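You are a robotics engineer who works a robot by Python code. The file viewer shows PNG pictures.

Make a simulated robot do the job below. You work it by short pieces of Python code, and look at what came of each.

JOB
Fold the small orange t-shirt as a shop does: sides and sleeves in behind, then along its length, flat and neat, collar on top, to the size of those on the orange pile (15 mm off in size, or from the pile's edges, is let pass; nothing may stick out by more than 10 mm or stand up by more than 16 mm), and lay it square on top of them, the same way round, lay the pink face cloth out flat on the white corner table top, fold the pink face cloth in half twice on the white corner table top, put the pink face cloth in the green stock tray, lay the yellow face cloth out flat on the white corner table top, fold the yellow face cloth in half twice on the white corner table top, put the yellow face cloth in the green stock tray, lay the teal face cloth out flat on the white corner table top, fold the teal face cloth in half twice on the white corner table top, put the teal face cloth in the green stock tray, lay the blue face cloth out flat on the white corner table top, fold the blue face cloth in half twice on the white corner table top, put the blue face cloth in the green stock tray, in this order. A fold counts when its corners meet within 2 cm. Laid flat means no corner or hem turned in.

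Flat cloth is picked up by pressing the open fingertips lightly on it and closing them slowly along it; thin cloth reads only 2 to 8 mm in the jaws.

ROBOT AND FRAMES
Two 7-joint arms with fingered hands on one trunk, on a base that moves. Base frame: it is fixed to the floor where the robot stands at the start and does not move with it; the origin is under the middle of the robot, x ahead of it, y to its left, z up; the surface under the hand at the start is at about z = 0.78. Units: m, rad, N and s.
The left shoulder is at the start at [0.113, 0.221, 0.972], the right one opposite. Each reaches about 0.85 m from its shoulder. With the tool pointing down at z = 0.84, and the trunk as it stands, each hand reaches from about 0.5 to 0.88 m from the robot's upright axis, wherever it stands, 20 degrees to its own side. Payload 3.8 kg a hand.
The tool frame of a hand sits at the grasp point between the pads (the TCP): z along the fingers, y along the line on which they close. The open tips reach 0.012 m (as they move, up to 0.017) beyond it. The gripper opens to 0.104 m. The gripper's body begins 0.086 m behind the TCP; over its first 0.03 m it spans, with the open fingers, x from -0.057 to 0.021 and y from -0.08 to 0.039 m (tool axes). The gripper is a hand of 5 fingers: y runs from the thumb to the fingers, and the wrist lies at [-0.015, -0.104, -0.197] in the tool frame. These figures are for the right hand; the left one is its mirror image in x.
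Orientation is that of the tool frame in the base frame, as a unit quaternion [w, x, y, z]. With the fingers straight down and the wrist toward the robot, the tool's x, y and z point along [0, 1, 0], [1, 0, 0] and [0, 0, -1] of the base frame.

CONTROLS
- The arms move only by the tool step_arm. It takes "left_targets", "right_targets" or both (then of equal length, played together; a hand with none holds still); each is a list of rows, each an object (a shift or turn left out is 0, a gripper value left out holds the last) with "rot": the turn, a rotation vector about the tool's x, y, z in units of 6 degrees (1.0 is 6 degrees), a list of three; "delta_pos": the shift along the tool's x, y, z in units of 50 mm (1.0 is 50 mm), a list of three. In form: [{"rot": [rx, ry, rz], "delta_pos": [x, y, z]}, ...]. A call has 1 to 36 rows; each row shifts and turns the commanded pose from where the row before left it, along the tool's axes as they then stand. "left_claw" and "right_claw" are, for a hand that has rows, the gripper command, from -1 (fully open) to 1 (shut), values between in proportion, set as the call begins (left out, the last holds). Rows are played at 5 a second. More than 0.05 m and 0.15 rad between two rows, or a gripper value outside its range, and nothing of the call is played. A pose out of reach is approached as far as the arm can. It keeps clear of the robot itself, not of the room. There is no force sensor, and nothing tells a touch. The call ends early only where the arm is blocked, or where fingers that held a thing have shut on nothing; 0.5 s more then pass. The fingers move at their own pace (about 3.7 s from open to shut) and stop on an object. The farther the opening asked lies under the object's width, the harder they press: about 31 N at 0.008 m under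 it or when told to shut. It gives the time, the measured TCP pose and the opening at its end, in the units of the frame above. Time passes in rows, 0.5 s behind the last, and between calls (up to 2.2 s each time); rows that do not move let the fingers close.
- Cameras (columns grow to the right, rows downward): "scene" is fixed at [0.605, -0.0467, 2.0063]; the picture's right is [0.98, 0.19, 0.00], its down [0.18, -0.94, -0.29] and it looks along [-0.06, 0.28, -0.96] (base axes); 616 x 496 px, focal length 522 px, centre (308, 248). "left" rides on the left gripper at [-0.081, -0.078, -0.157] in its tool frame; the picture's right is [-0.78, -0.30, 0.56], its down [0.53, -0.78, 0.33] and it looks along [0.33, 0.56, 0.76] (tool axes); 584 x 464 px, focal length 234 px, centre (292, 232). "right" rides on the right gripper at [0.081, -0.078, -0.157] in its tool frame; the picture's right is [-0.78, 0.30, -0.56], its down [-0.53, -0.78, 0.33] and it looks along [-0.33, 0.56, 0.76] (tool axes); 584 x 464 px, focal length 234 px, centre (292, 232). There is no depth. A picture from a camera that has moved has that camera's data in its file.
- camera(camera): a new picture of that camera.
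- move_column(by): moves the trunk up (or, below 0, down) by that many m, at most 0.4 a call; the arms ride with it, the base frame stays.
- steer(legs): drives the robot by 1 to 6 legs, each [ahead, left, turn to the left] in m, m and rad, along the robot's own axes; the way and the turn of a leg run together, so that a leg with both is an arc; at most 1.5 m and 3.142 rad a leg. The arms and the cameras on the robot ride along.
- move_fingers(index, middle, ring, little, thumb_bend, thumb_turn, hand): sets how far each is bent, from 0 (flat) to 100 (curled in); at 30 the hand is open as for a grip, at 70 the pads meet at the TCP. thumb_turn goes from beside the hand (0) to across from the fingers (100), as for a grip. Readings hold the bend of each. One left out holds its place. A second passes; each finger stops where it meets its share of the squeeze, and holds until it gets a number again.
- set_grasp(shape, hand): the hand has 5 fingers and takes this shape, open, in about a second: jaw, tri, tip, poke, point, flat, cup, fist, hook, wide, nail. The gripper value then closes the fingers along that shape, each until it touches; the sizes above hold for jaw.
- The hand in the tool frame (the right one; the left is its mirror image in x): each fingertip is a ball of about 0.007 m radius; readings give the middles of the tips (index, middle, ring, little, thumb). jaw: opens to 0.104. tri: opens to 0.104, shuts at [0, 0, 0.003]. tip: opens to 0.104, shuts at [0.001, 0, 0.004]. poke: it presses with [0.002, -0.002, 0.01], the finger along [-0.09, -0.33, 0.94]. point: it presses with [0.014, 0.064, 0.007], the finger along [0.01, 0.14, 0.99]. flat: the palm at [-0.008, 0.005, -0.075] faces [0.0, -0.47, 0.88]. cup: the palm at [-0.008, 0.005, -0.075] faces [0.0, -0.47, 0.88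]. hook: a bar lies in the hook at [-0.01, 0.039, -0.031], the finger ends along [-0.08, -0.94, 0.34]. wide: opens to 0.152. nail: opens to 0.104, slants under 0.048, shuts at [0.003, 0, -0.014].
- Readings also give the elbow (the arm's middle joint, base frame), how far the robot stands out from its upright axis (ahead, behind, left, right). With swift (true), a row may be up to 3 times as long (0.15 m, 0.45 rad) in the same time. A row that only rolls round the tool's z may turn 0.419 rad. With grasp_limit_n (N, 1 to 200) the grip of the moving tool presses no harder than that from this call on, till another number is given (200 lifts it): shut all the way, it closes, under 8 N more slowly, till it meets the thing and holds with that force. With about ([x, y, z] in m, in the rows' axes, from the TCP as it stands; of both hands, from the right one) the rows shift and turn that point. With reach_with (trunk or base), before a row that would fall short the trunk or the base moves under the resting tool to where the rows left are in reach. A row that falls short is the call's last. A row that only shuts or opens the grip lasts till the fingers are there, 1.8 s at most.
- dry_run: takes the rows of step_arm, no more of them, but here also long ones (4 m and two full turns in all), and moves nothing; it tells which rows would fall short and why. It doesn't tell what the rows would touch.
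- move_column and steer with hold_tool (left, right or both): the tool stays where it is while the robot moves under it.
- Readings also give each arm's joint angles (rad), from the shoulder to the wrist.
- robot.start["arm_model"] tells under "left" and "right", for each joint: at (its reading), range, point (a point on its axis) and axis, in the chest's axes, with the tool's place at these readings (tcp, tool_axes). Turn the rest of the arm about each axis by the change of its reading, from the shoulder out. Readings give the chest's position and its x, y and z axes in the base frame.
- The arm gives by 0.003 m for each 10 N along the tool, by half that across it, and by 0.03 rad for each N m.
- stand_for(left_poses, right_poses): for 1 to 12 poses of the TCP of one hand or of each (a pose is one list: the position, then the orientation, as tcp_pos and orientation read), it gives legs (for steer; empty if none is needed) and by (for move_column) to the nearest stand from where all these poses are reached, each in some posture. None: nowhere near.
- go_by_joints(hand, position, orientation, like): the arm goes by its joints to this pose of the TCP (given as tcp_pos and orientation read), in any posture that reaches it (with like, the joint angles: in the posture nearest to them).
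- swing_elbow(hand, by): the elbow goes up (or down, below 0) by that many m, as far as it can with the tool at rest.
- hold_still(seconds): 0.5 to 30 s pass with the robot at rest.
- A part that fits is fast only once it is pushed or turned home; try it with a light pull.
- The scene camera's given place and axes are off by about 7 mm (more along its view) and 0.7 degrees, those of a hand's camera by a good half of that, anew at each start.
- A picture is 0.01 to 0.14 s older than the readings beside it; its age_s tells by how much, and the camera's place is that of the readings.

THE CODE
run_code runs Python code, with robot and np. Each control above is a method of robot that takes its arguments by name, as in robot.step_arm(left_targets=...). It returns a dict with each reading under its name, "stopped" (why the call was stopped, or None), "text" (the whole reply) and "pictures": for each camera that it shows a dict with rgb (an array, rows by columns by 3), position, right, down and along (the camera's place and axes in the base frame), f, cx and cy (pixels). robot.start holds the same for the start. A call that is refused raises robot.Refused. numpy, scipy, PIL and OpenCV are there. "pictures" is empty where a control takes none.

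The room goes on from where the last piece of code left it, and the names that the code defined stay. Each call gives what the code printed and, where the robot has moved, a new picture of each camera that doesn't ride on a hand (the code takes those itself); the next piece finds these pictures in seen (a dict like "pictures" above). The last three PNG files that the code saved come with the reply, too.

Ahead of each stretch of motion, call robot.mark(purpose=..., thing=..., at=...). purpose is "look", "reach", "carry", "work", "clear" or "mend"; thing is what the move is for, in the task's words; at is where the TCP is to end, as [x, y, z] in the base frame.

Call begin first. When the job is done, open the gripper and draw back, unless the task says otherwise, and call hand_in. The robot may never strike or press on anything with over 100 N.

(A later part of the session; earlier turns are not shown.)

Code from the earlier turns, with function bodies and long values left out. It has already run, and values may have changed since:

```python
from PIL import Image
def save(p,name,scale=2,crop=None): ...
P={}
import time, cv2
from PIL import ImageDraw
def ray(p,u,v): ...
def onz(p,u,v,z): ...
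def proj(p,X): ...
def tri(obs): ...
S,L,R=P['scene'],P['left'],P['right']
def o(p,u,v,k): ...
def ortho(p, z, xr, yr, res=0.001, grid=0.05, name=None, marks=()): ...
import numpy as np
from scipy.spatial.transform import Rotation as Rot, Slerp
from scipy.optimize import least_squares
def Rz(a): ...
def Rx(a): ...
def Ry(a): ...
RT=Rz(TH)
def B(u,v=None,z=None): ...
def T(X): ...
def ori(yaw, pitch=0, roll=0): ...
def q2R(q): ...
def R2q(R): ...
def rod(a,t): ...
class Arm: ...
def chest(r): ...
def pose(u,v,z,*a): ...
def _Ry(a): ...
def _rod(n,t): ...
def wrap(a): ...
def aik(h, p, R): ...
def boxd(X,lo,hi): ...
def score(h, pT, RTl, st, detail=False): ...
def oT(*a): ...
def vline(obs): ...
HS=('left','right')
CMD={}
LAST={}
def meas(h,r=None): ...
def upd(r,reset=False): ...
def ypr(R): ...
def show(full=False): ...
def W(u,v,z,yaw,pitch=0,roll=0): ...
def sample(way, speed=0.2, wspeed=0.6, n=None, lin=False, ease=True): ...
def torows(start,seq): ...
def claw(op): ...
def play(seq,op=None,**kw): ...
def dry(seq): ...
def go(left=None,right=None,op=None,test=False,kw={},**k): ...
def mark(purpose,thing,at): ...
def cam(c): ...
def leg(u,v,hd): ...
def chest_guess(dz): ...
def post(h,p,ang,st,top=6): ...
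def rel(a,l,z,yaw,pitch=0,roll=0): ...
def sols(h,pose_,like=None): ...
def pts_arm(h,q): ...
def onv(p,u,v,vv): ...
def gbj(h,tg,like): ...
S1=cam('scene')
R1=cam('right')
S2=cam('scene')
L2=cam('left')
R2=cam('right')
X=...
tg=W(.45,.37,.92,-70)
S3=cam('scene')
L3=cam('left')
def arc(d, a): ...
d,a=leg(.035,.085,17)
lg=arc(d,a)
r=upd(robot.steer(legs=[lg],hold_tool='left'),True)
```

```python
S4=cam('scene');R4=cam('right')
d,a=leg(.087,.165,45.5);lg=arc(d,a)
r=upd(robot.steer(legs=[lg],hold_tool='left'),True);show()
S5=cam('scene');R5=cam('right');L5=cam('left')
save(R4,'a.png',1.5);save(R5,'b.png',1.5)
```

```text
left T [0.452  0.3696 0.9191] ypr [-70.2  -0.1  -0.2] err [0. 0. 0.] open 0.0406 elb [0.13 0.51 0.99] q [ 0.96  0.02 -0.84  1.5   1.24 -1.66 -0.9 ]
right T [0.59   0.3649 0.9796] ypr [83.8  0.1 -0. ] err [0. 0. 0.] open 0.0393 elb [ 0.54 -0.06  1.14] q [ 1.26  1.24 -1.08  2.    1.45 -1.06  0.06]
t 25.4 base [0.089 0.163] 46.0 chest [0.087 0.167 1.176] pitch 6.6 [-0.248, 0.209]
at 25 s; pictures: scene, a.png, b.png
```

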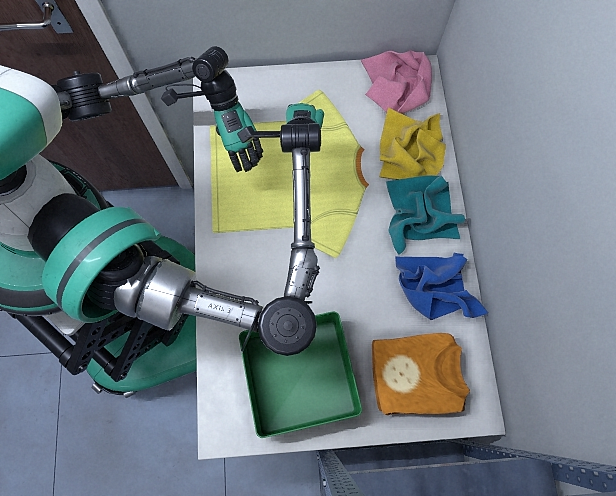

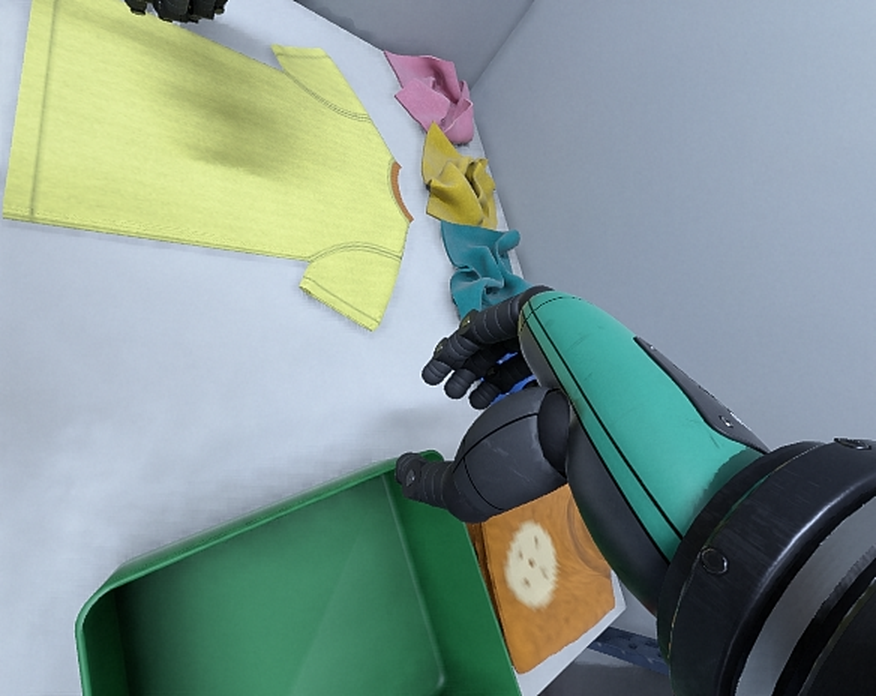

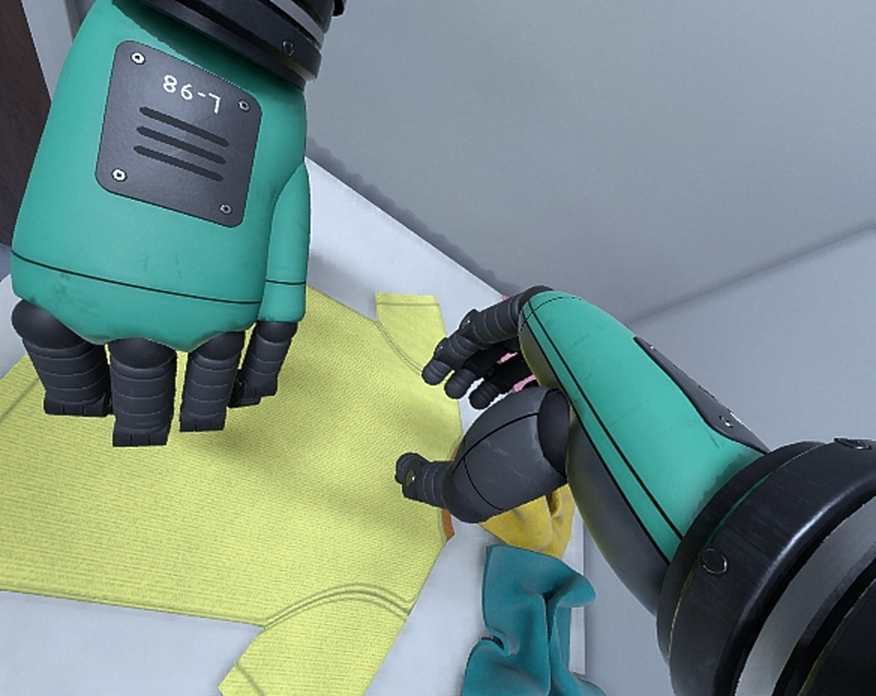

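```python
IM=dict(S=(S,2.5),L=(L,2),R=(R,2),R1=(R1,1.5),L2=(L2,1.5),R2=(R2,1.5),L3=(L3,1.5),R4=(R4,1.5),R5=(R5,1.5))
F=dict(
hemR=dict(S=(532,581),L=(1014,574),L3=(604,277),R4=(3,218)),
hemL=dict(S=(525,316),L=(700,826)),
slvRt=dict(S=(841,645),L=(784,299),R=(224,291),R1=(258,171),R4=(374,331)),
slvRb=dict(S=(753,603),L=(807,376),R=(97,336),R1=(166,156),R4=(298,289),R5=(218,688)),
pitR=dict(S=(767,566),L=(770,394),R=(45,298),R1=(152,127),R4=(308,260),R5=(263,626)),
pitL=dict(S=(744,300),L3=(389,658),R4=(284,71),R5=(377,322)),
slvLb=dict(S=(726,270),R4=(271,44),R5=(375,292)),
slvLt=dict(S=(801,224),R4=(322,48),R5=(436,294)),
neckR=dict(S=(923,464),L=(609,385),R1=(213,42),R4=(413,219),R5=(453,539)),
neckL=dict(S=(911,372),L3=(289,524),R4=(400,165)),
tabNR=dict(S=(496,1148),R=(599,759),R1=(320,662),L2=(443,315),R2=(163,479)),
tabFR=dict(S=(1264,1086),R=(627,270),R2=(518,230),R4=(626,608)),
tabFL=dict(S=(1092,137),R4=(470,88)),
logo=dict(S=((360+328/8)*2.5,(320+430/8)*2.5),R=((220+453/8)*2,(90+538/8)*2),R4=(531,564),R1=(467,275)),
)
def corr(p,x):
    M=np.array([p['right'],p['down'],p['along']],float).T;M=Rot.from_matrix(M).as_matrix();M2=M@Rot.from_rotvec(x[3:6]).as_matrix()
    q=dict(p);q['position']=np.array(p['position'])+M@x[:3];q['right'],q['down'],q['along']=M2.T;return q
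names=list(F);ims=[k for k in IM if k!='S']
def unpack(x):
    C={'scene':x[0:6],'left':x[6:12],'right':x[12:18]};zt=x[18];X=x[19:19+3*len(names)].reshape(-1,3);E=x[19+3*len(names):].reshape(-1,6);return C,zt,X,E
def res(x,verbose=False):
    C,zt,X,E=unpack(x);r=[]
    cams={k:corr(IM[k][0],C[IM[k][0]['name']]+(E[ims.index(k)] if k!='S' else 0)) for k in IM}
    for i,n in enumerate(names):
        for k,uv in F[n].items():
            e=proj(cams[k],X[i])-np.array(uv)/IM[k][1];r+=list(e/0.7)
            if verbose and np.abs(e).max()>1.2: print(n,k,e.round(1))
        if n!='logo': r.append((X[i,2]-zt-(0 if n.startswith('tab') else 0.003))/0.001)
    r+=list(C['scene']/np.r_[.005,.005,.008,[np.radians(.5)]*3])
    for h in HS: r+=list(C[h]/np.r_[[.003]*3,[np.radians(.3)]*3])
    r+=list((E/np.r_[[.0017]*3,[np.radians(.2)]*3]).ravel());r.append((zt-.78)/.006)
    return np.array(r)
X0=np.array([onz(S,F[n]['S'][0]/2.5,F[n]['S'][1]/2.5,.78 if n!='logo' else .84) for n in names])
sol=least_squares(res,np.r_[np.zeros(18),.78,X0.ravel(),np.zeros(6*len(ims))],loss='soft_l1',f_scale=1.5,x_scale=.01)
C,zt,X,E=unpack(sol.x);res(sol.x,True)
cov=np.linalg.inv(sol.jac.T@sol.jac);print('zt',zt,np.sqrt(cov[18,18]))
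for k in C: print(k,(C[k][:3]*1000).round(1),np.degrees(C[k][3:]).round(2))
for n,x in zip(names,X): print(n,T(x).round(4))
print((E[:,:3]*1000).round(1),np.degrees(E[:,3:]).round(2))
CAL={k:v.copy() for k,v in C.items()}
def fx(p): return corr(p,CAL[p['name']])
for p,h in((L3,'left'),(R4,'right')):
    tp,tR=meas(h,p['state']);ft=tp+np.array(p['state'][h+'_fingertips'])@tR.T;print(h,(proj(p,ft)*1.5).round(0).tolist(),(proj(fx(p),ft)*1.5).round(0).tolist())
tp,tR=meas('left',S3['state']);ft=tp+np.array(S3['state']['left_fingertips'])@tR.T;print(proj(S3,ft).round(1),proj(fx(S3),ft).round(1))
```

```text
Traceback (most recent call last):
  File "code22", line 38, in <module>
    sol=least_squares(res,np.r_[np.zeros(18),.78,X0.ravel(),np.zeros(6*len(ims))],loss='soft_l1',f_scale=1.5,x_scale=.01)
  File "code22", line 27, in res
    cams={k:corr(IM[k][0],C[IM[k][0]['name']]+(E[ims.index(k)] if k!='S' else 0)) for k in IM}
                            ~~~~~~~~^^^^^^^^
KeyError: 'name'
at 25 s; pictures: none, as the robot has not moved
```

```python
S,L,R=P['scene'],P['left'],P['right'];IM.update(S=(S,2.5),L=(L,2),R=(R,2))
sol=least_squares(res,np.r_[np.zeros(18),.78,X0.ravel(),np.zeros(6*len(ims))],loss='soft_l1',f_scale=1.5,x_scale=.01)
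C,zt,X,E=unpack(sol.x);res(sol.x,True)
cov=np.linalg.inv(sol.jac.T@sol.jac);print('zt',zt,np.sqrt(cov[18,18]))
for k in C: print(k,(C[k][:3]*1000).round(1),np.degrees(C[k][3:]).round(2))
for n,x in zip(names,X): print(n,T(x).round(4))
print((E[:,:3]*1000).round(1),np.degrees(E[:,3:]).round(2))
CAL={k:v.copy() for k,v in C.items()}
def fx(p): return corr(p,CAL[p['name']])
for p,h in((L3,'left'),(R4,'right')):
    tp,tR=meas(h,p['state']);ft=tp+np.array(p['state'][h+'_fingertips'])@tR.T;print(h,(proj(p,ft)*1.5).round(0).tolist(),(proj(fx(p),ft)*1.5).round(0).tolist())
def tips(h,st=None):
    st=st or LAST;tp,tR=meas(h,st);return tp+np.array(st[h+'_fingertips'])@tR.T
def view(p,name,crop,k,pts=(),rad=0.0):
    im=Image.fromarray(np.asarray(p['rgb']).astype(np.uint8)).crop(crop);im=im.resize((int(im.width*k),int(im.height*k)),Image.LANCZOS);D=ImageDraw.Draw(im)
    for X_ in pts:
        u,v=(proj(fx(p),X_)-crop[:2])*k;r=max(2,rad*p['f']/np.linalg.norm(X_-p['position'])*k);D.ellipse([u-r,v-r,u+r,v+r],outline='red')
    im.save(name);return im
view(L3,'a.png',(230,190,350,340),5,tips('left',L3['state']),.007);view(R4,'b.png',(240,200,360,350),5,tips('right',R4['state']),.007);view(S2,'c.png',(190,330,270,410),8,tips('left',S2['state']),.007);
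```

```text
pitR R [-1.2  0.2]
tabFL R4 [-0.8  4.5]
zt 0.7788373534404496 0.002843208662808904
scene [-0.8  1.3  6.6] [0.82 0.08 0.06]
left [-0.2  2.1  1.2] [-0.19  0.05  0.03]
right [ 9.1 -2.5  0.5] [0.14 0.15 0.11]
hemR [0.3708 0.238  0.7818]
hemL [0.3716 0.5365 0.7819]
slvRt [0.6682 0.1485 0.7821]
slvRb [0.5871 0.1992 0.782 ]
pitR [0.6022 0.2355 0.7818]
pitL [0.6022 0.5377 0.7816]
slvLb [0.5864 0.5761 0.7821]
slvLt [0.6682 0.6275 0.7816]
neckR [0.769  0.3335 0.7817]
neckL [0.7684 0.437  0.7816]
tabNR [ 0.326  -0.2814  0.779 ]
tabFR [ 1.0021 -0.2827  0.7784]
tabFL [1.0032 0.7175 0.7794]
logo [ 0.7788 -0.1394  0.8349]
[[ 1.   1.6 -0.4]
 [-0.3 -0.3 -0.6]
 [ 0.4  0.2  1.7]
 [ 0.1 -0.8 -0.1]
 [ 0.6  0.2 -1.5]
 [-1.2  0.1  0.9]
 [ 1.3 -0.5  0. ]
 [-0.6 -0.2  0.6]] [[-0.19  0.13  0.04]
 [ 0.12 -0.12 -0.02]
 [ 0.02  0.06  0.04]
 [ 0.1   0.01 -0.  ]
 [ 0.08  0.17  0.01]
 [-0.01 -0.12 -0.03]
 [-0.16  0.   -0.02]
 [ 0.   -0.04  0.03]]
left [[438.0, 370.0], [417.0, 384.0], [393.0, 395.0], [361.0, 398.0], [463.0, 464.0]] [[438.0, 366.0], [417.0, 380.0], [393.0, 391.0], [361.0, 394.0], [463.0, 459.0]]
right [[438.0, 373.0], [460.0, 386.0], [484.0, 397.0], [517.0, 402.0], [418.0, 466.0]] [[422.0, 378.0], [444.0, 391.0], [469.0, 402.0], [502.0, 407.0], [399.0, 472.0]]
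at 25 s; pictures: a.png, b.png, c.png
```

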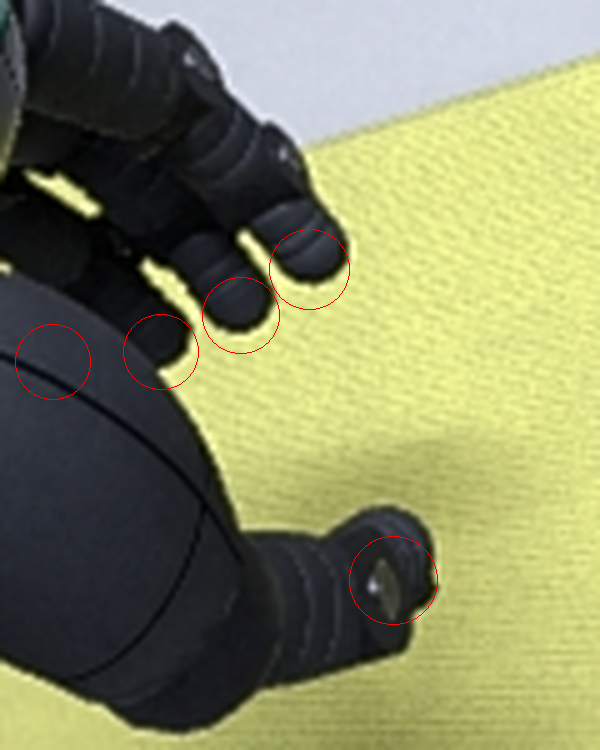

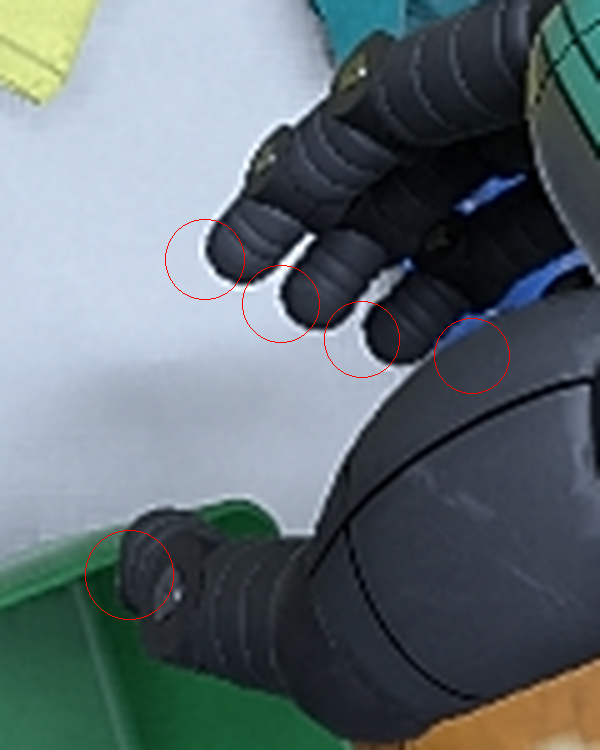

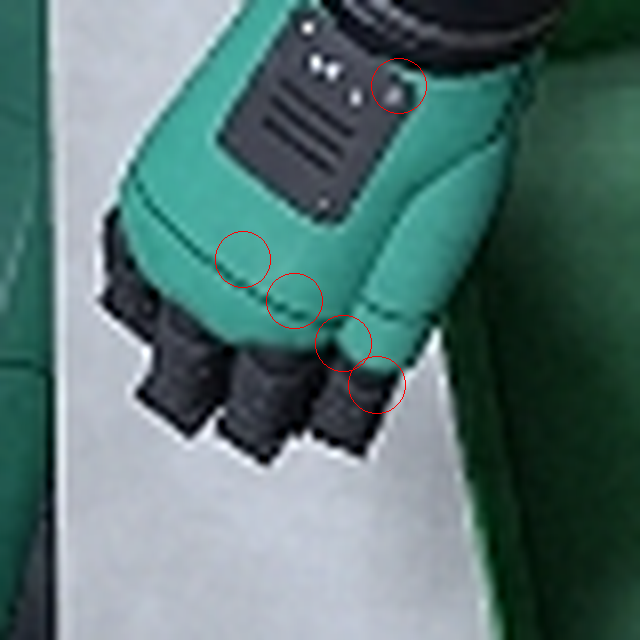

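```python
ZT=0.779
def top(p,z,ur,vr,res=0.001,grid=0.05,name=None,marks=(),lines=(),cal=None):
    q=corr(p,cal) if cal is not None else fx(p)
    us=np.arange(ur[1],ur[0],-res)-res/2;vs=np.arange(vr[1],vr[0],-res)-res/2
    U,V=np.meshgrid(us,vs,indexing='ij');Xw=np.stack([U,V,np.full_like(U,z)],-1)@RT.T
    uv=proj(q,Xw).astype(np.float32);uv[((Xw-q['position'])@q['along'])<0.01]=-100
    im=cv2.remap(np.asarray(p['rgb']).astype(np.uint8),uv[...,0]-0.5,uv[...,1]-0.5,cv2.INTER_CUBIC)
    I=Image.fromarray(im).convert('RGBA');ov=Image.new('RGBA',I.size,(0,0,0,0));D=ImageDraw.Draw(ov)
    for x in np.arange(np.ceil(ur[0]/grid)*grid,ur[1],grid):
        r=(ur[1]-x)/res;D.line([(0,r),(I.width,r)],fill=(0,0,0,45));D.text((2,r-11),'%.2f'%x,fill=(255,0,0,255))
    for y in np.arange(np.ceil(vr[0]/grid)*grid,vr[1],grid):
        c=(vr[1]-y)/res;D.line([(c,0),(c,I.height)],fill=(0,0,0,45));D.text((c+2,2),'%.2f'%y,fill=(255,0,0,255))
    f=lambda m:((vr[1]-m[1])/res,(ur[1]-m[0])/res)
    for m in marks:
        c,r=f(m);D.ellipse([c-3,r-3,c+3,r+3],outline=(255,0,0,255))
    for l in lines: D.line([f(m) for m in l],fill=(255,0,0,255))
    out=Image.alpha_composite(I,ov).convert('RGB')
    if name: out.save(name)
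    return out
def side(ims,name):
    I=Image.new('RGB',(sum(i.width for i in ims)+4*(len(ims)-1),max(i.height for i in ims)),'white');x=0
    for i in ims: I.paste(i,(x,0));x+=i.width+4
    I.save(name)
side([top(p,.835,(.66,.98),(-.28,0.0),.0005,.02) for p in(S1,R,L3)],'a.png')
top(S1,ZT,(.3,1.02),(-.3,.74),.001,name='b.png');
# mount errors from the fingertips seen in the hand cameras
MOUNT={}
for p,h,uv in((L3,'left',[(291.6,239.4),(277.4,249.6),(261.6,257),(308.4,299.6)]),(R4,'right',[(288.6,249.2),(303.4,258.6),(319.6,266),(272,309.6)])):
    ft=tips(h,p['state'])[[0,1,2,4]]
    so=least_squares(lambda x:np.r_[((proj(corr(p,x),ft)-np.array(uv))/np.array([1,1,1,2])[:,None]).ravel(),x[:3]/.003,(x[3:]-CAL[h][3:])/np.radians(.15)],np.zeros(6),x_scale=.01);MOUNT[h]=so.x;print(h,(so.x[:3]*1000).round(1),np.degrees(so.x[3:]).round(2),so.fun[:8].round(1))
print('tray',[tri(ob) for ob in ([o(fx(S1),340,313,1),o(fx(R1),366,219,1.5),o(fx(R2),305,46,1.5)],[o(fx(S1),361,413,1),o(fx(R2),438,205,1.5),o(fx(L2),275,645,1.5)])])
```

```text
left [ 0.3  5.2 -0.4] [-0.23  0.06  0.04] [-0.3  0.7  0.3 -0.3  0.2 -0.3 -0.3  0.8]
right [ 2.6 -0.3 -0.3] [0.15 0.16 0.08] [-0.2  0.1 -0.1 -0.3 -0.3 -0.5  1.3  1.1]
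tray [(array([0.62950889, 0.17252234, 0.88497628]), [0.0044, 0.0019, 0.0047]), (array([ 0.71243861, -0.0205546 ,  0.8853357 ]), [0.0035, 0.0029, 0.0052])]
at 25 s; pictures: a.png, b.png
```

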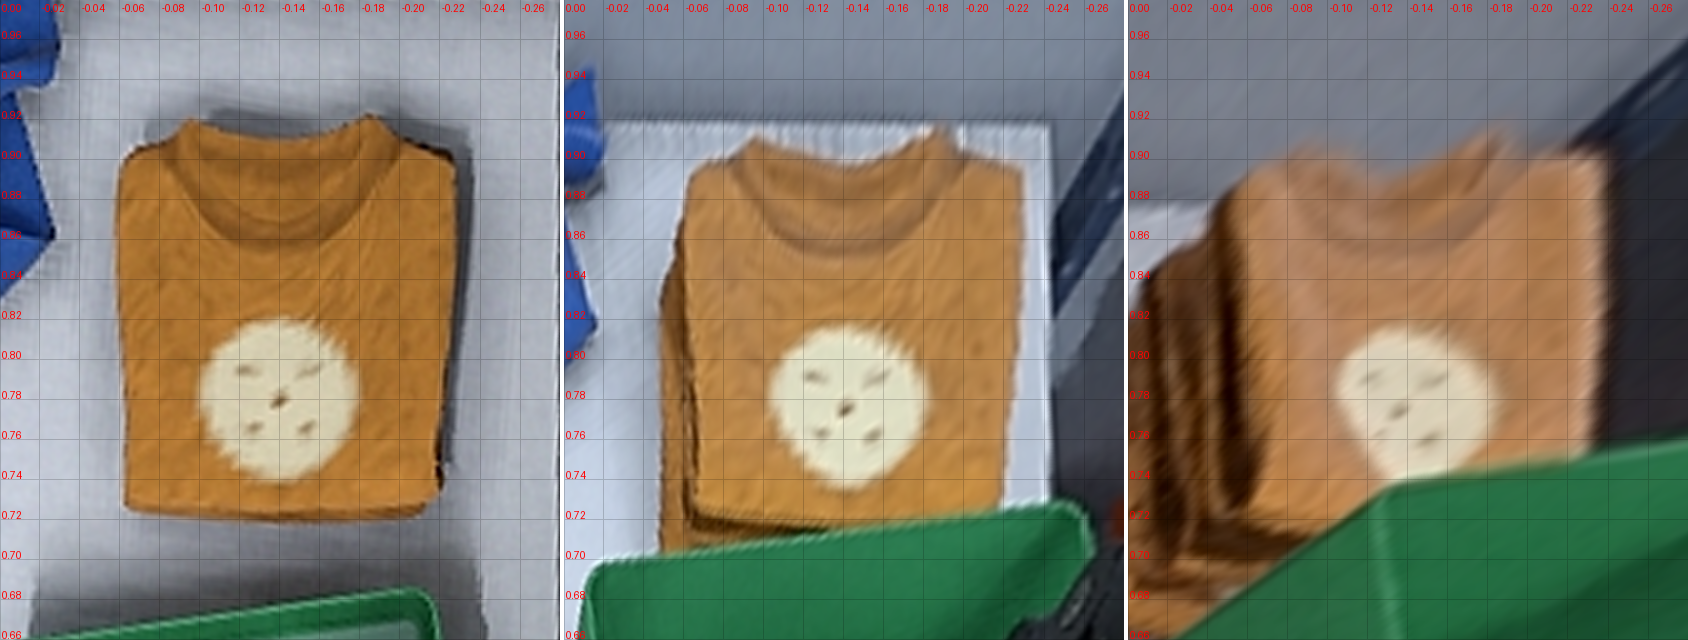

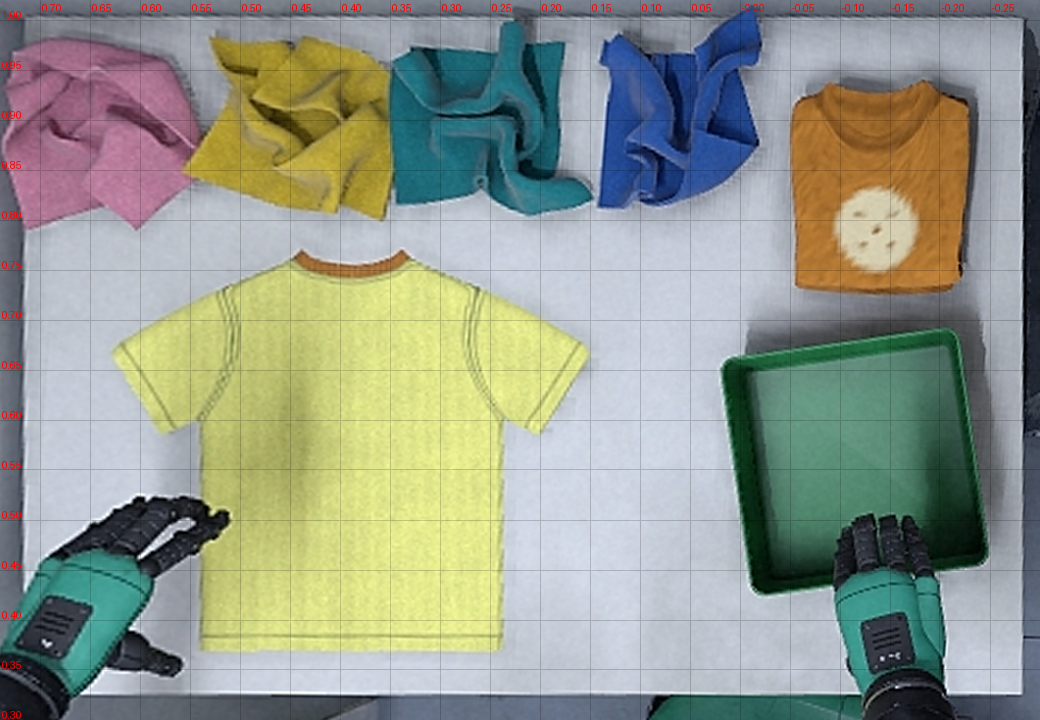

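```python
gL=(.399,.506);gR=(.648,.583)
wl=[W(.415,.47,.87,-73),W(*gL,.815,-75)];wr=[W(.635,.53,.88,77),W(*gR,.815,75)]
mark('reach','small orange t-shirt',W(*gL,.792,-75))
seq=sample(dict(left=wl,right=wr),speed=.18)
r=robot.dry_run(**{h+'_targets':torows(CMD[h],seq[h]) for h in seq});print(r['text'].split('\n')[0])
if 'every row is in reach' in r['text']:
    play(seq,op={'left':.035,'right':.035});show(True)
    La=cam('left');Ra=cam('right');save(La,'a.png',1.5);save(Ra,'b.png',1.5)
    side([top(La,ZT+.002,(.33,.50),(.42,.60),.0004,.02,marks=T(tips('left')),cal=MOUNT['left']),top(Ra,ZT+.002,(.56,.73),(.49,.67),.0004,.02,marks=T(tips('right')),cal=MOUNT['right'])],'c.png')
```

```text
every row is in reach
left T [0.3991 0.5058 0.8153] ypr [-74.9  -0.    0. ] err [ 0.1 -0.2  0.3] open 0.0343 elb [0.06 0.55 0.99] q [ 0.93  0.3  -0.87  1.31  1.41 -1.59 -1.37]
    [57.0, 57.0, 57.0, 57.0, 56.0, 100.0] [[-0.0059, 0.0235, 0.0041], [0.0108, 0.0237, 0.0036], [0.0273, 0.0255, -0.0005], [0.0421, 0.0266, -0.0124], [-0.0005, -0.0244, 0.0029]]
right T [0.6477 0.5823 0.8154] ypr [75.1 -0.2 -0.2] err [-0.3 -0.7  0.4] open 0.0343 elb [0.51 0.18 1.06] q [ 1.25  0.34 -1.2   0.85  1.17 -0.82 -0.08]
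    [56.0, 56.0, 57.0, 57.0, 57.0, 100.0] [[0.006, 0.0258, 0.0043], [-0.011, 0.0255, 0.0042], [-0.0267, 0.0254, 0.0], [-0.0426, 0.0266, -0.0119], [-0.0002, -0.0252, 0.0031]]
t 28.0 base [0.089 0.163] 46.0 chest [0.087 0.166 1.176] pitch 6.6 [-0.248, 0.209]
at 28 s; pictures: scene, a.png, b.png, c.png
```

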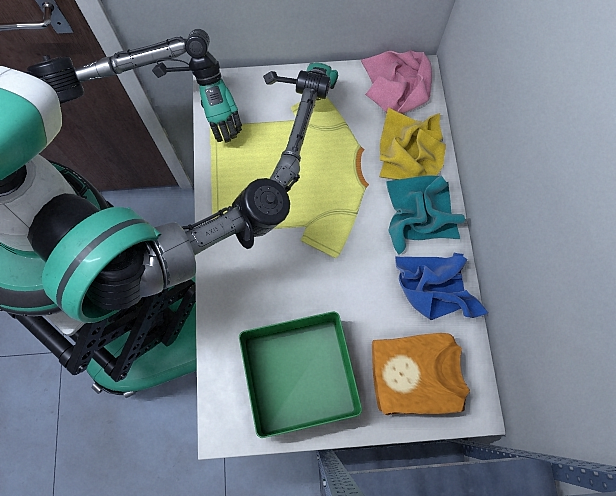

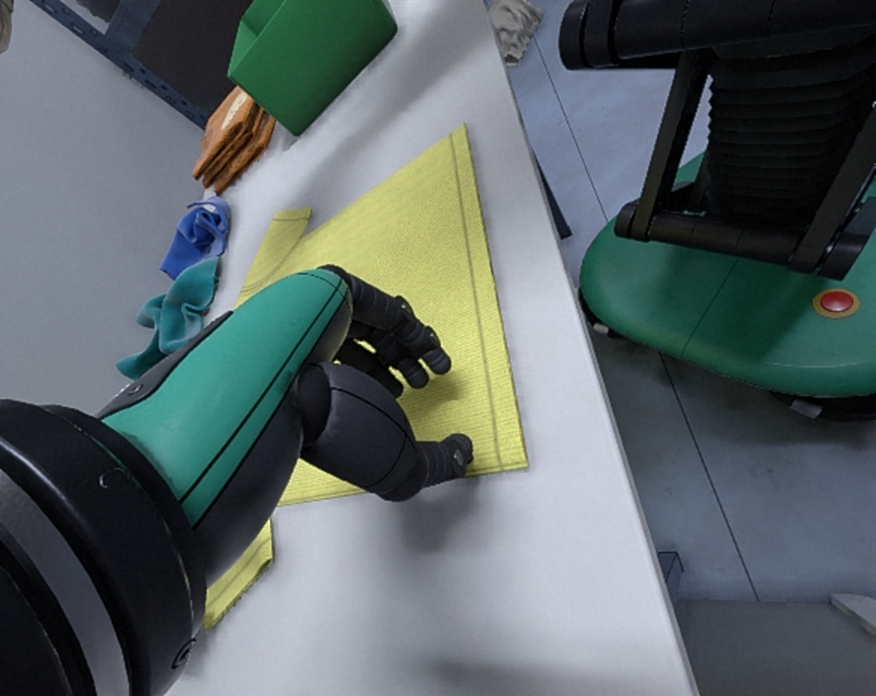

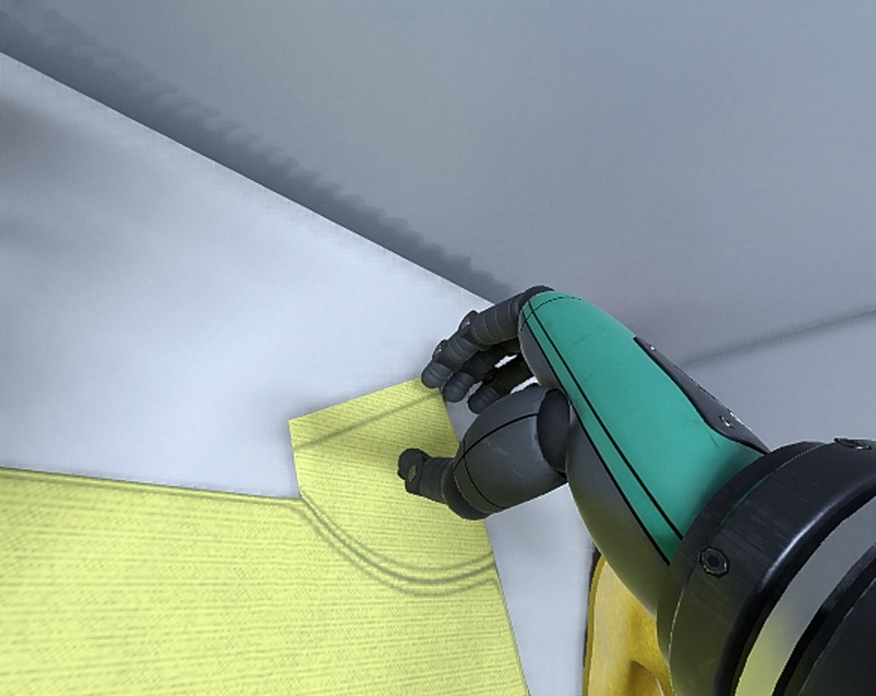

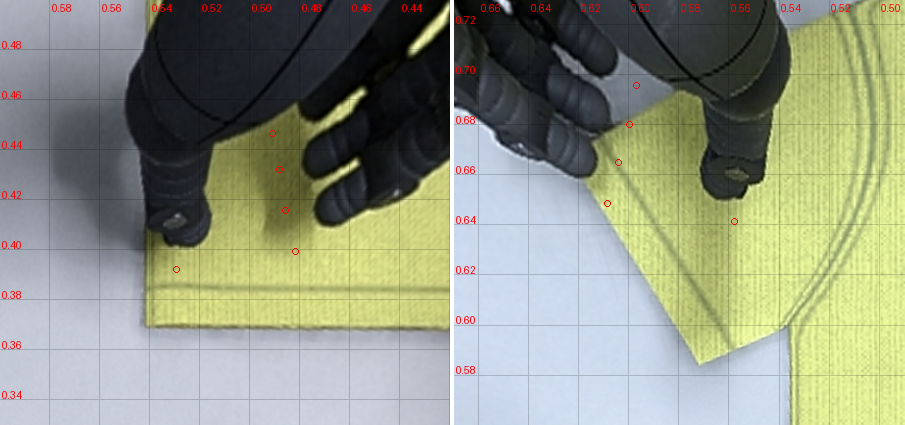

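```python
gL=(.397,.510);gR=(.647,.583)
def st1():
    print(' | '.join(f"{h[0]} cz {CMD[h][0][2]:.4f} err {(1000*T(meas(h)[0]-CMD[h][0])).round(1)} op {LAST[h+'_opening']} tipz {(tips(h)[[0,1,4],2]).round(4)} b {LAST[h+'_bend']}" for h in HS))
for z in(.796,.793,.790,.787):
    go([W(*gL,z,-75)],[W(*gR,z,75)],speed=.04);st1()
La=cam('left');Ra=cam('right');side([view(La,'a.png',(220,180,400,360),4),view(Ra,'a.png',(180,180,360,360),4)],'a.png')
```

```text
l cz 0.7960 err [0.5 0.1 0. ] op 0.0343 tipz [0.7919 0.7924 0.7931] b [57.0, 57.0, 57.0, 57.0, 56.0, 100.0] | r cz 0.7960 err [-0.1 -0.1  0.3] op 0.0343 tipz [0.7919 0.792  0.7933] b [56.0, 56.0, 57.0, 57.0, 57.0, 100.0]
l cz 0.7930 err [0.4 0.3 0.1] op 0.0343 tipz [0.789  0.7895 0.7902] b [57.0, 57.0, 57.0, 57.0, 56.0, 100.0] | r cz 0.7930 err [-0.2  0.5  0.1] op 0.0343 tipz [0.7887 0.7889 0.7901] b [56.0, 56.0, 57.0, 57.0, 57.0, 100.0]
l cz 0.7900 err [-0.3  0.2  0.8] op 0.0343 tipz [0.7867 0.7872 0.7879] b [57.0, 57.0, 57.0, 57.0, 56.0, 100.0] | r cz 0.7900 err [ 0.1 -0.4  0.8] op 0.0343 tipz [0.7864 0.7866 0.7878] b [56.0, 56.0, 57.0, 57.0, 57.0, 100.0]
l cz 0.7870 err [-0.  -0.7  2.4] op 0.0343 tipz [0.7853 0.7859 0.7864] b [57.0, 57.0, 57.0, 57.0, 56.0, 100.0] | r cz 0.7870 err [-0.7  0.1  1.9] op 0.0343 tipz [0.7845 0.7847 0.7859] b [57.0, 56.0, 57.0, 57.0, 57.0, 100.0]
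at 31 s; pictures: scene, a.png
```

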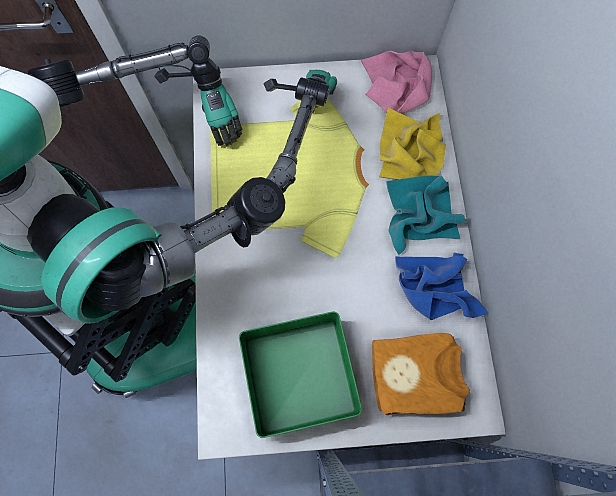

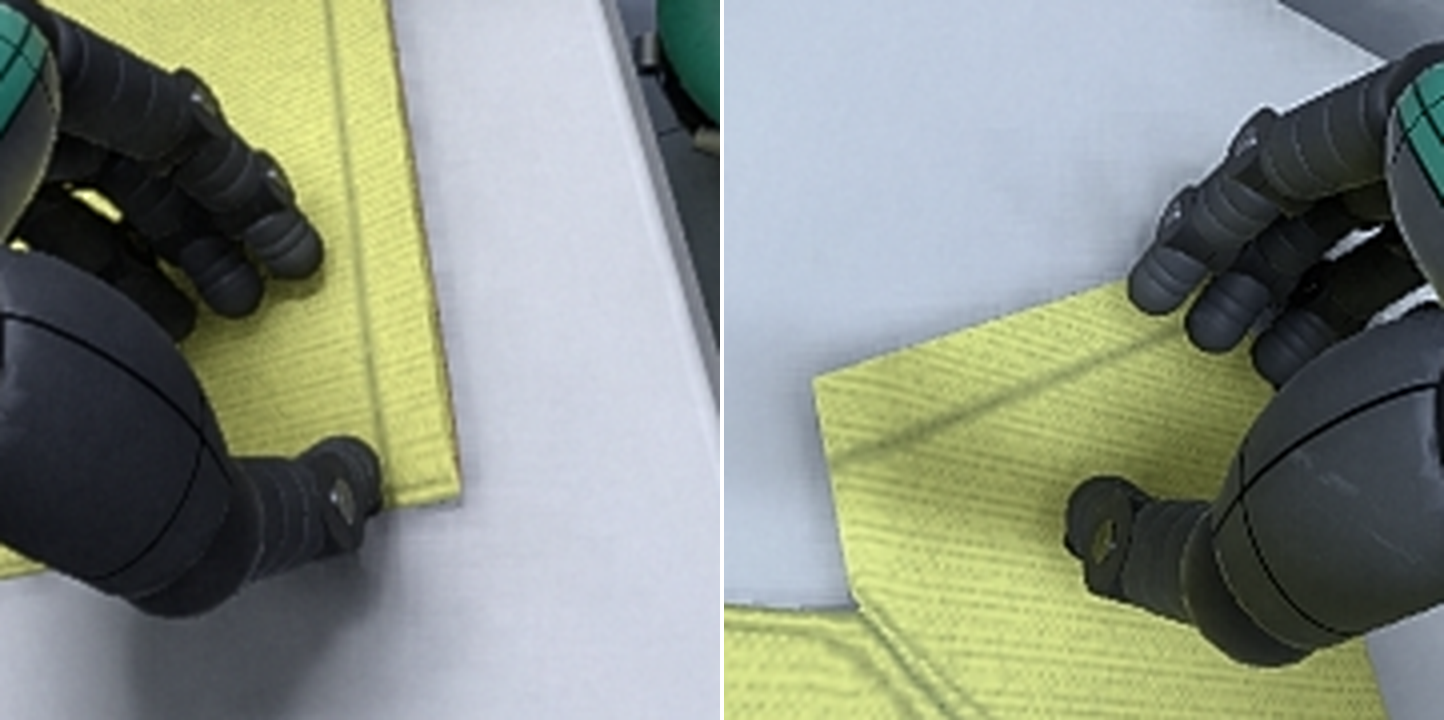

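```python
def pinch(sh,op0,dz=0.0005,extra=3,kw={}):
    # sh: {hand: +1 keep fingers still, -1 keep thumb still, 0 symmetric}
    n=max(2,int(round((op0-0.003)/0.028*5)));seq={}
    for h,sgn in sh.items():
        p,Rm=CMD[h];y=Rm[:,1].copy();y[2]=0;y/=np.linalg.norm(y)
        seq[h]=[(p+(y*sgn*(op0-0.003)/2+np.array([0,0,dz]))*min(1,(i+1)/n),Rm) for i in range(n+extra)]
    return play(seq,{h:0 for h in sh},**kw)
def up(d,hs=HS,**k): return go(**{h:[(CMD[h][0]+np.array([0,0,d]),CMD[h][1])] for h in hs},**k)
def hands(name='a.png',k=3):
    global La,Ra
    La=cam('left');Ra=cam('right');side([view(La,name,(190,130,450,400),k),view(Ra,name,(134,130,394,400),k)],name)
mark('work','small orange t-shirt',W(.397,.42,.80,-75))
pinch({'left':1,'right':-1},.0343);st1();hands('a.png')
```

```text
l cz 0.7875 err [-0.5 -0.5  2.5] op 0.0 tipz [0.7853 0.7858 0.7862] b [69.0, 71.0, 72.0, 72.0, 70.0, 100.0] | r cz 0.7875 err [-1.  -0.8  1.7] op 0.0 tipz [0.7847 0.7847 0.7858] b [69.0, 71.0, 72.0, 72.0, 70.0, 100.0]
at 34 s; pictures: scene, a.png
```

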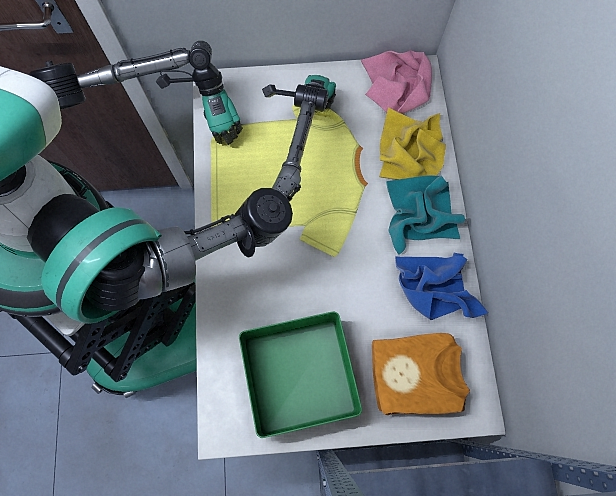

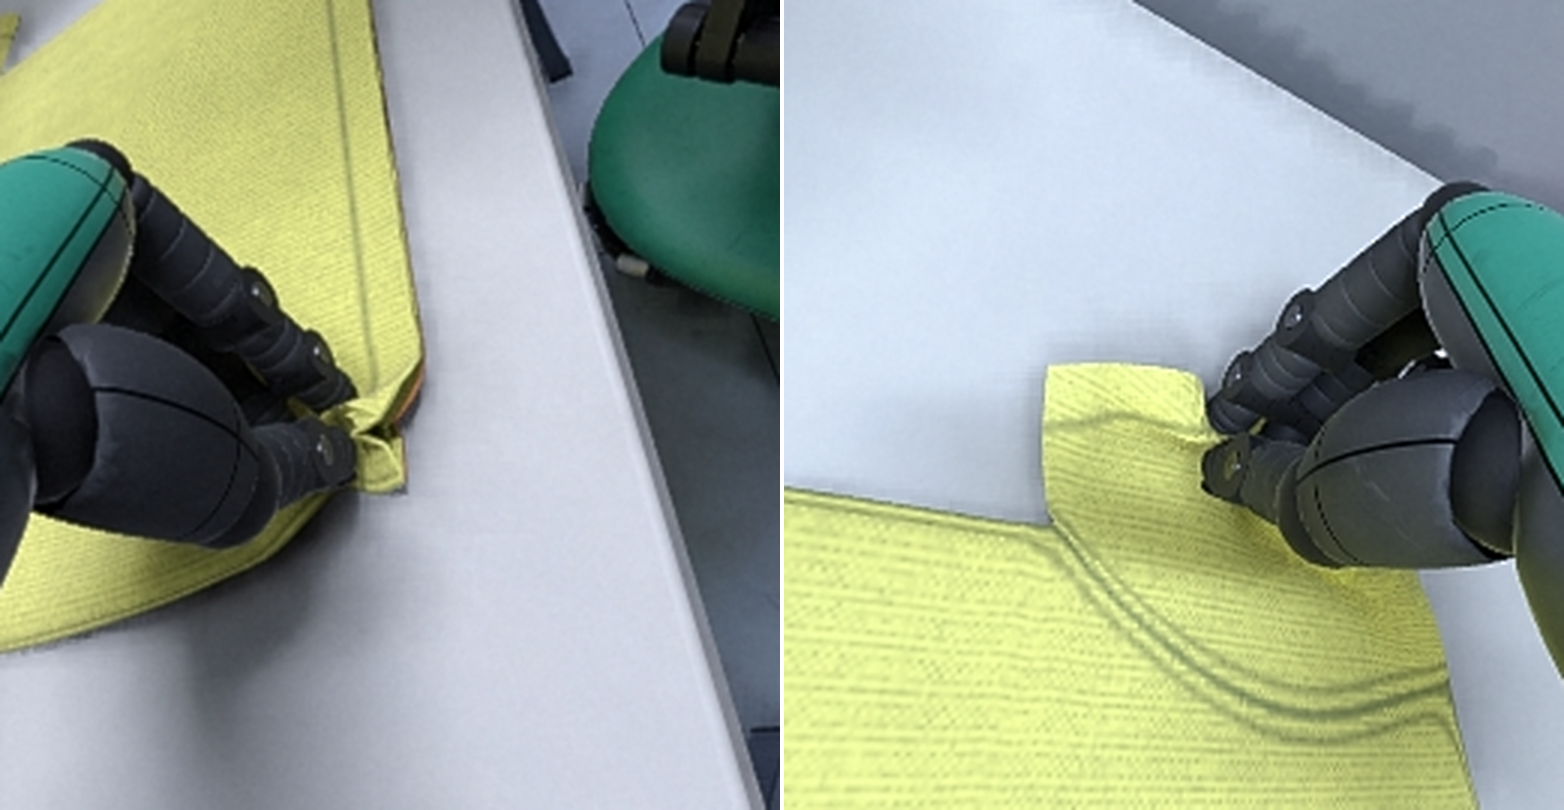

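```python
show()
go([W(.400,.490,.803,-75),W(.399,.472,.815,-75)],[W(.644,.545,.835,75),W(.645,.48,.875,75)],speed=.09)
st1();hands('a.png',2.5);Sx=cam('scene');top(Sx,ZT,(.3,.85),(.05,.72),.0008,name='b.png');
```

```text
left T [0.4006 0.4944 0.79  ] ypr [-75.   -0.1   0.1] err [-0.5 -0.5  2.5] open 0.0 elb [0.06 0.55 0.98] q [ 0.9   0.28 -0.89  1.28  1.38 -1.54 -1.4 ]
right T [0.642  0.5671 0.7892] ypr [75.1 -0.1 -0.2] err [-1.  -0.8  1.7] open 0.0 elb [0.51 0.16 1.05] q [ 1.21  0.39 -1.24  0.91  1.17 -0.77 -0.04]
t 33.4 base [0.089 0.163] 46.0 chest [0.086 0.165 1.175] pitch 6.6 [-0.248, 0.209]
l cz 0.8150 err [ 0.5 -0.1  0.4] op 0.0 tipz [0.8107 0.8101 0.8115] b [69.0, 70.0, 72.0, 72.0, 70.0, 100.0] | r cz 0.8750 err [-0.3 -0.2  0. ] op 0.0 tipz [0.8701 0.8702 0.8718] b [69.0, 71.0, 72.0, 72.0, 70.0, 100.0]
at 36 s; pictures: scene, a.png, b.png
```

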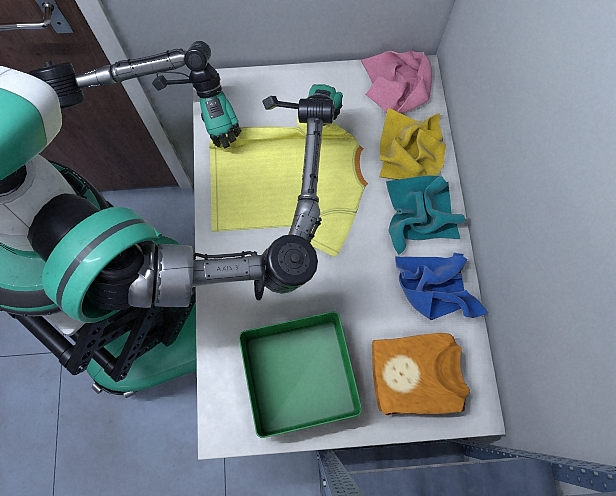

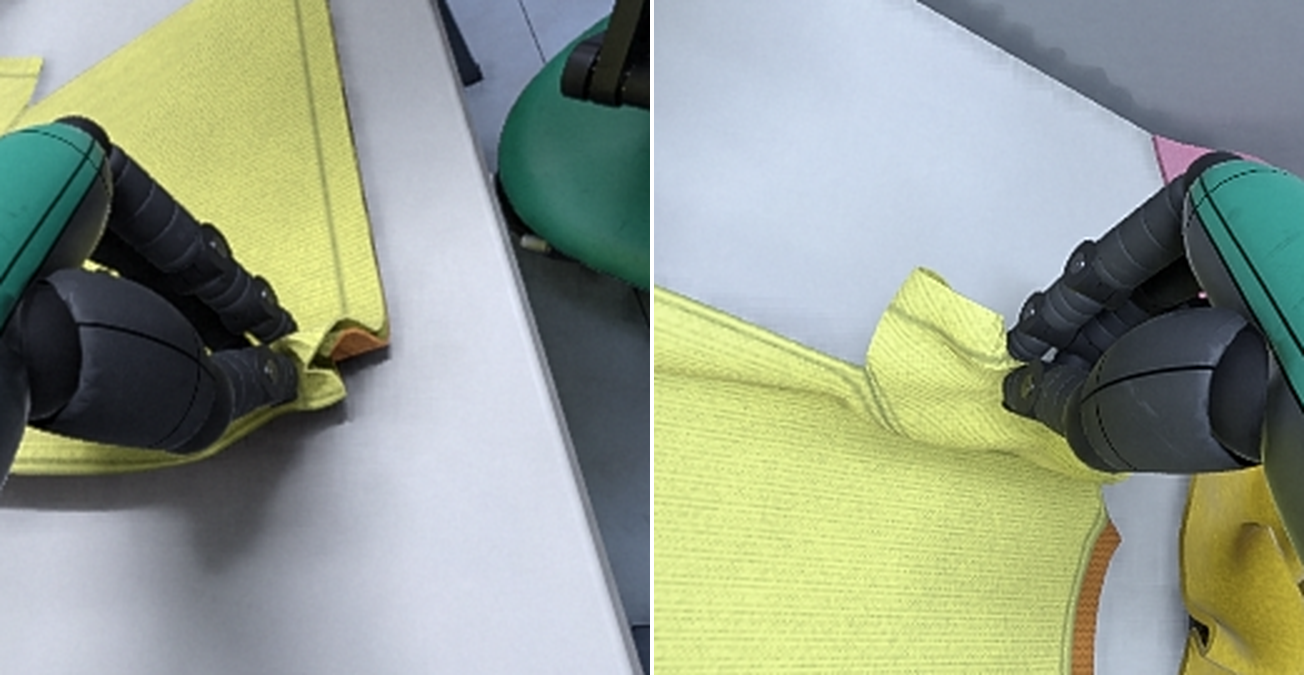

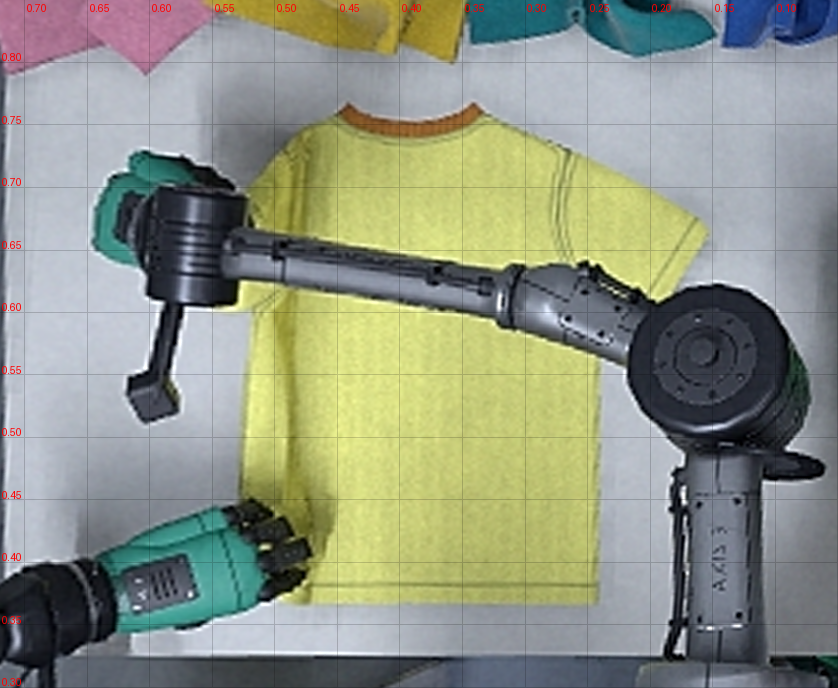

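```python
def run(left=None,right=None,op=None,kw={},**k):
    way={h:w for h,w in(('left',left),('right',right)) if w};seq=sample(way,**k);N=len(next(iter(seq.values())))
    idx=list(range(N)) if N<=36 else sorted(set(np.linspace(0,N-1,36).round().astype(int)))
    t=robot.dry_run(**{h+'_targets':torows(CMD[h],[seq[h][i] for i in idx]) for h in seq})['text']
    if 'every row is in reach' not in t: raise Exception('DRY %d: '%N+t.split('fingertips')[0])
    r=play(seq,op,**kw)
    if r.get('stopped'): show();raise Exception('stopped')
    return r
mark('work','small orange t-shirt',W(.399,.125,.80,-75))
run([W(.398,.40,.892,-75),W(.397,.315,.968,-75)],[W(.646,.40,.965,75),W(.647,.315,1.04,75)],speed=.11)
show();La=cam('left');Ra=cam('right');side([view(La,'a.png',(0,0,584,464),1.3),view(Ra,'a.png',(0,0,584,464),1.3)],'a.png')
```

```text
left T [0.3972 0.3144 0.9676] ypr [-74.8   0.1   0.2] err [ 0.2 -0.6 -0.4] open 0.0 elb [0.11 0.55 1.03] q [ 1.11  0.17 -1.03  1.8   1.48 -1.56 -0.67]
right T [0.6469 0.3143 1.0404] ypr [75.  -0.2 -0.2] err [-0.1 -0.7  0.4] open 0.0 elb [ 0.53 -0.09  1.16] q [ 1.31  1.35 -0.96  1.92  1.55 -1.19  0.04]
t 39.0 base [0.089 0.163] 46.0 chest [0.087 0.166 1.176] pitch 6.6 [-0.248, 0.209]
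at 39 s; pictures: scene, a.png
```

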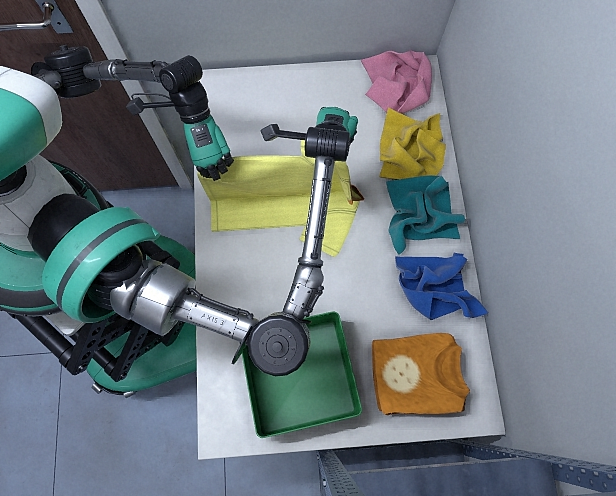

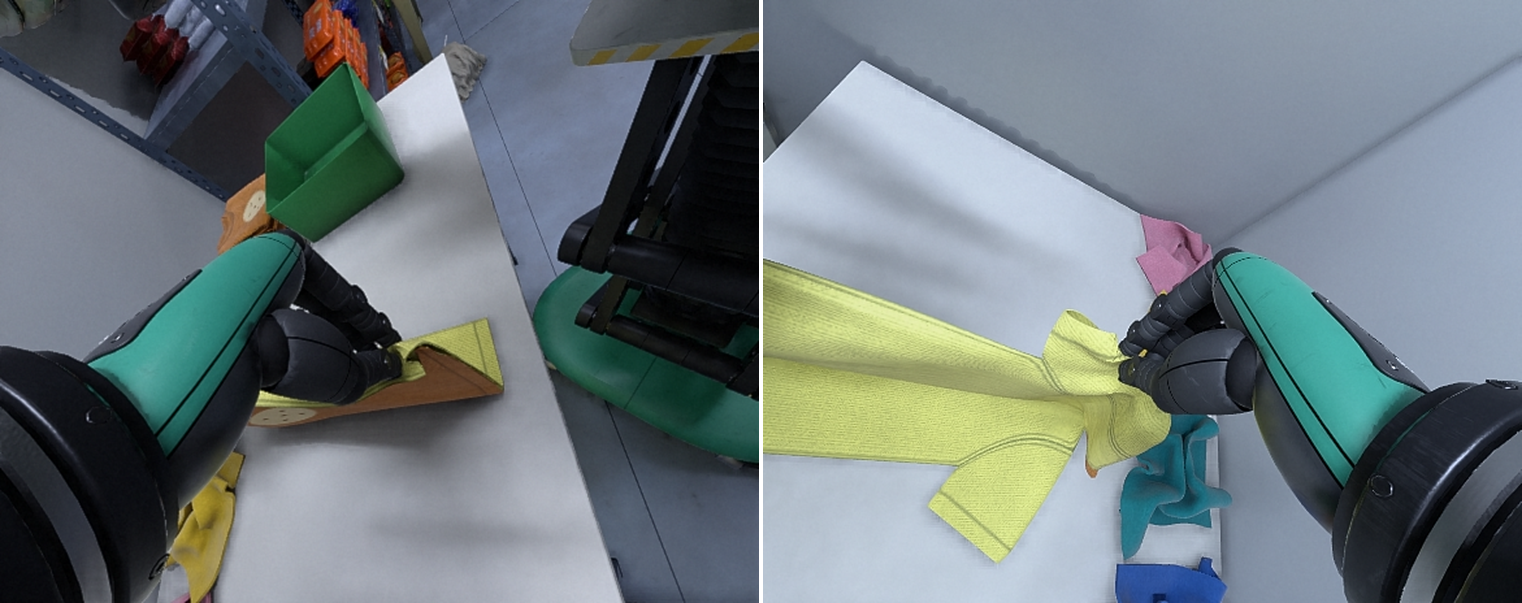

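```python
Sx=cam('scene')
side([top(p,ZT+.003,(.32,.82),(.1,.46),.0007) for p in(Sx,La,Ra)],'a.png')
```

```text
at 40 s; pictures: a.png
```

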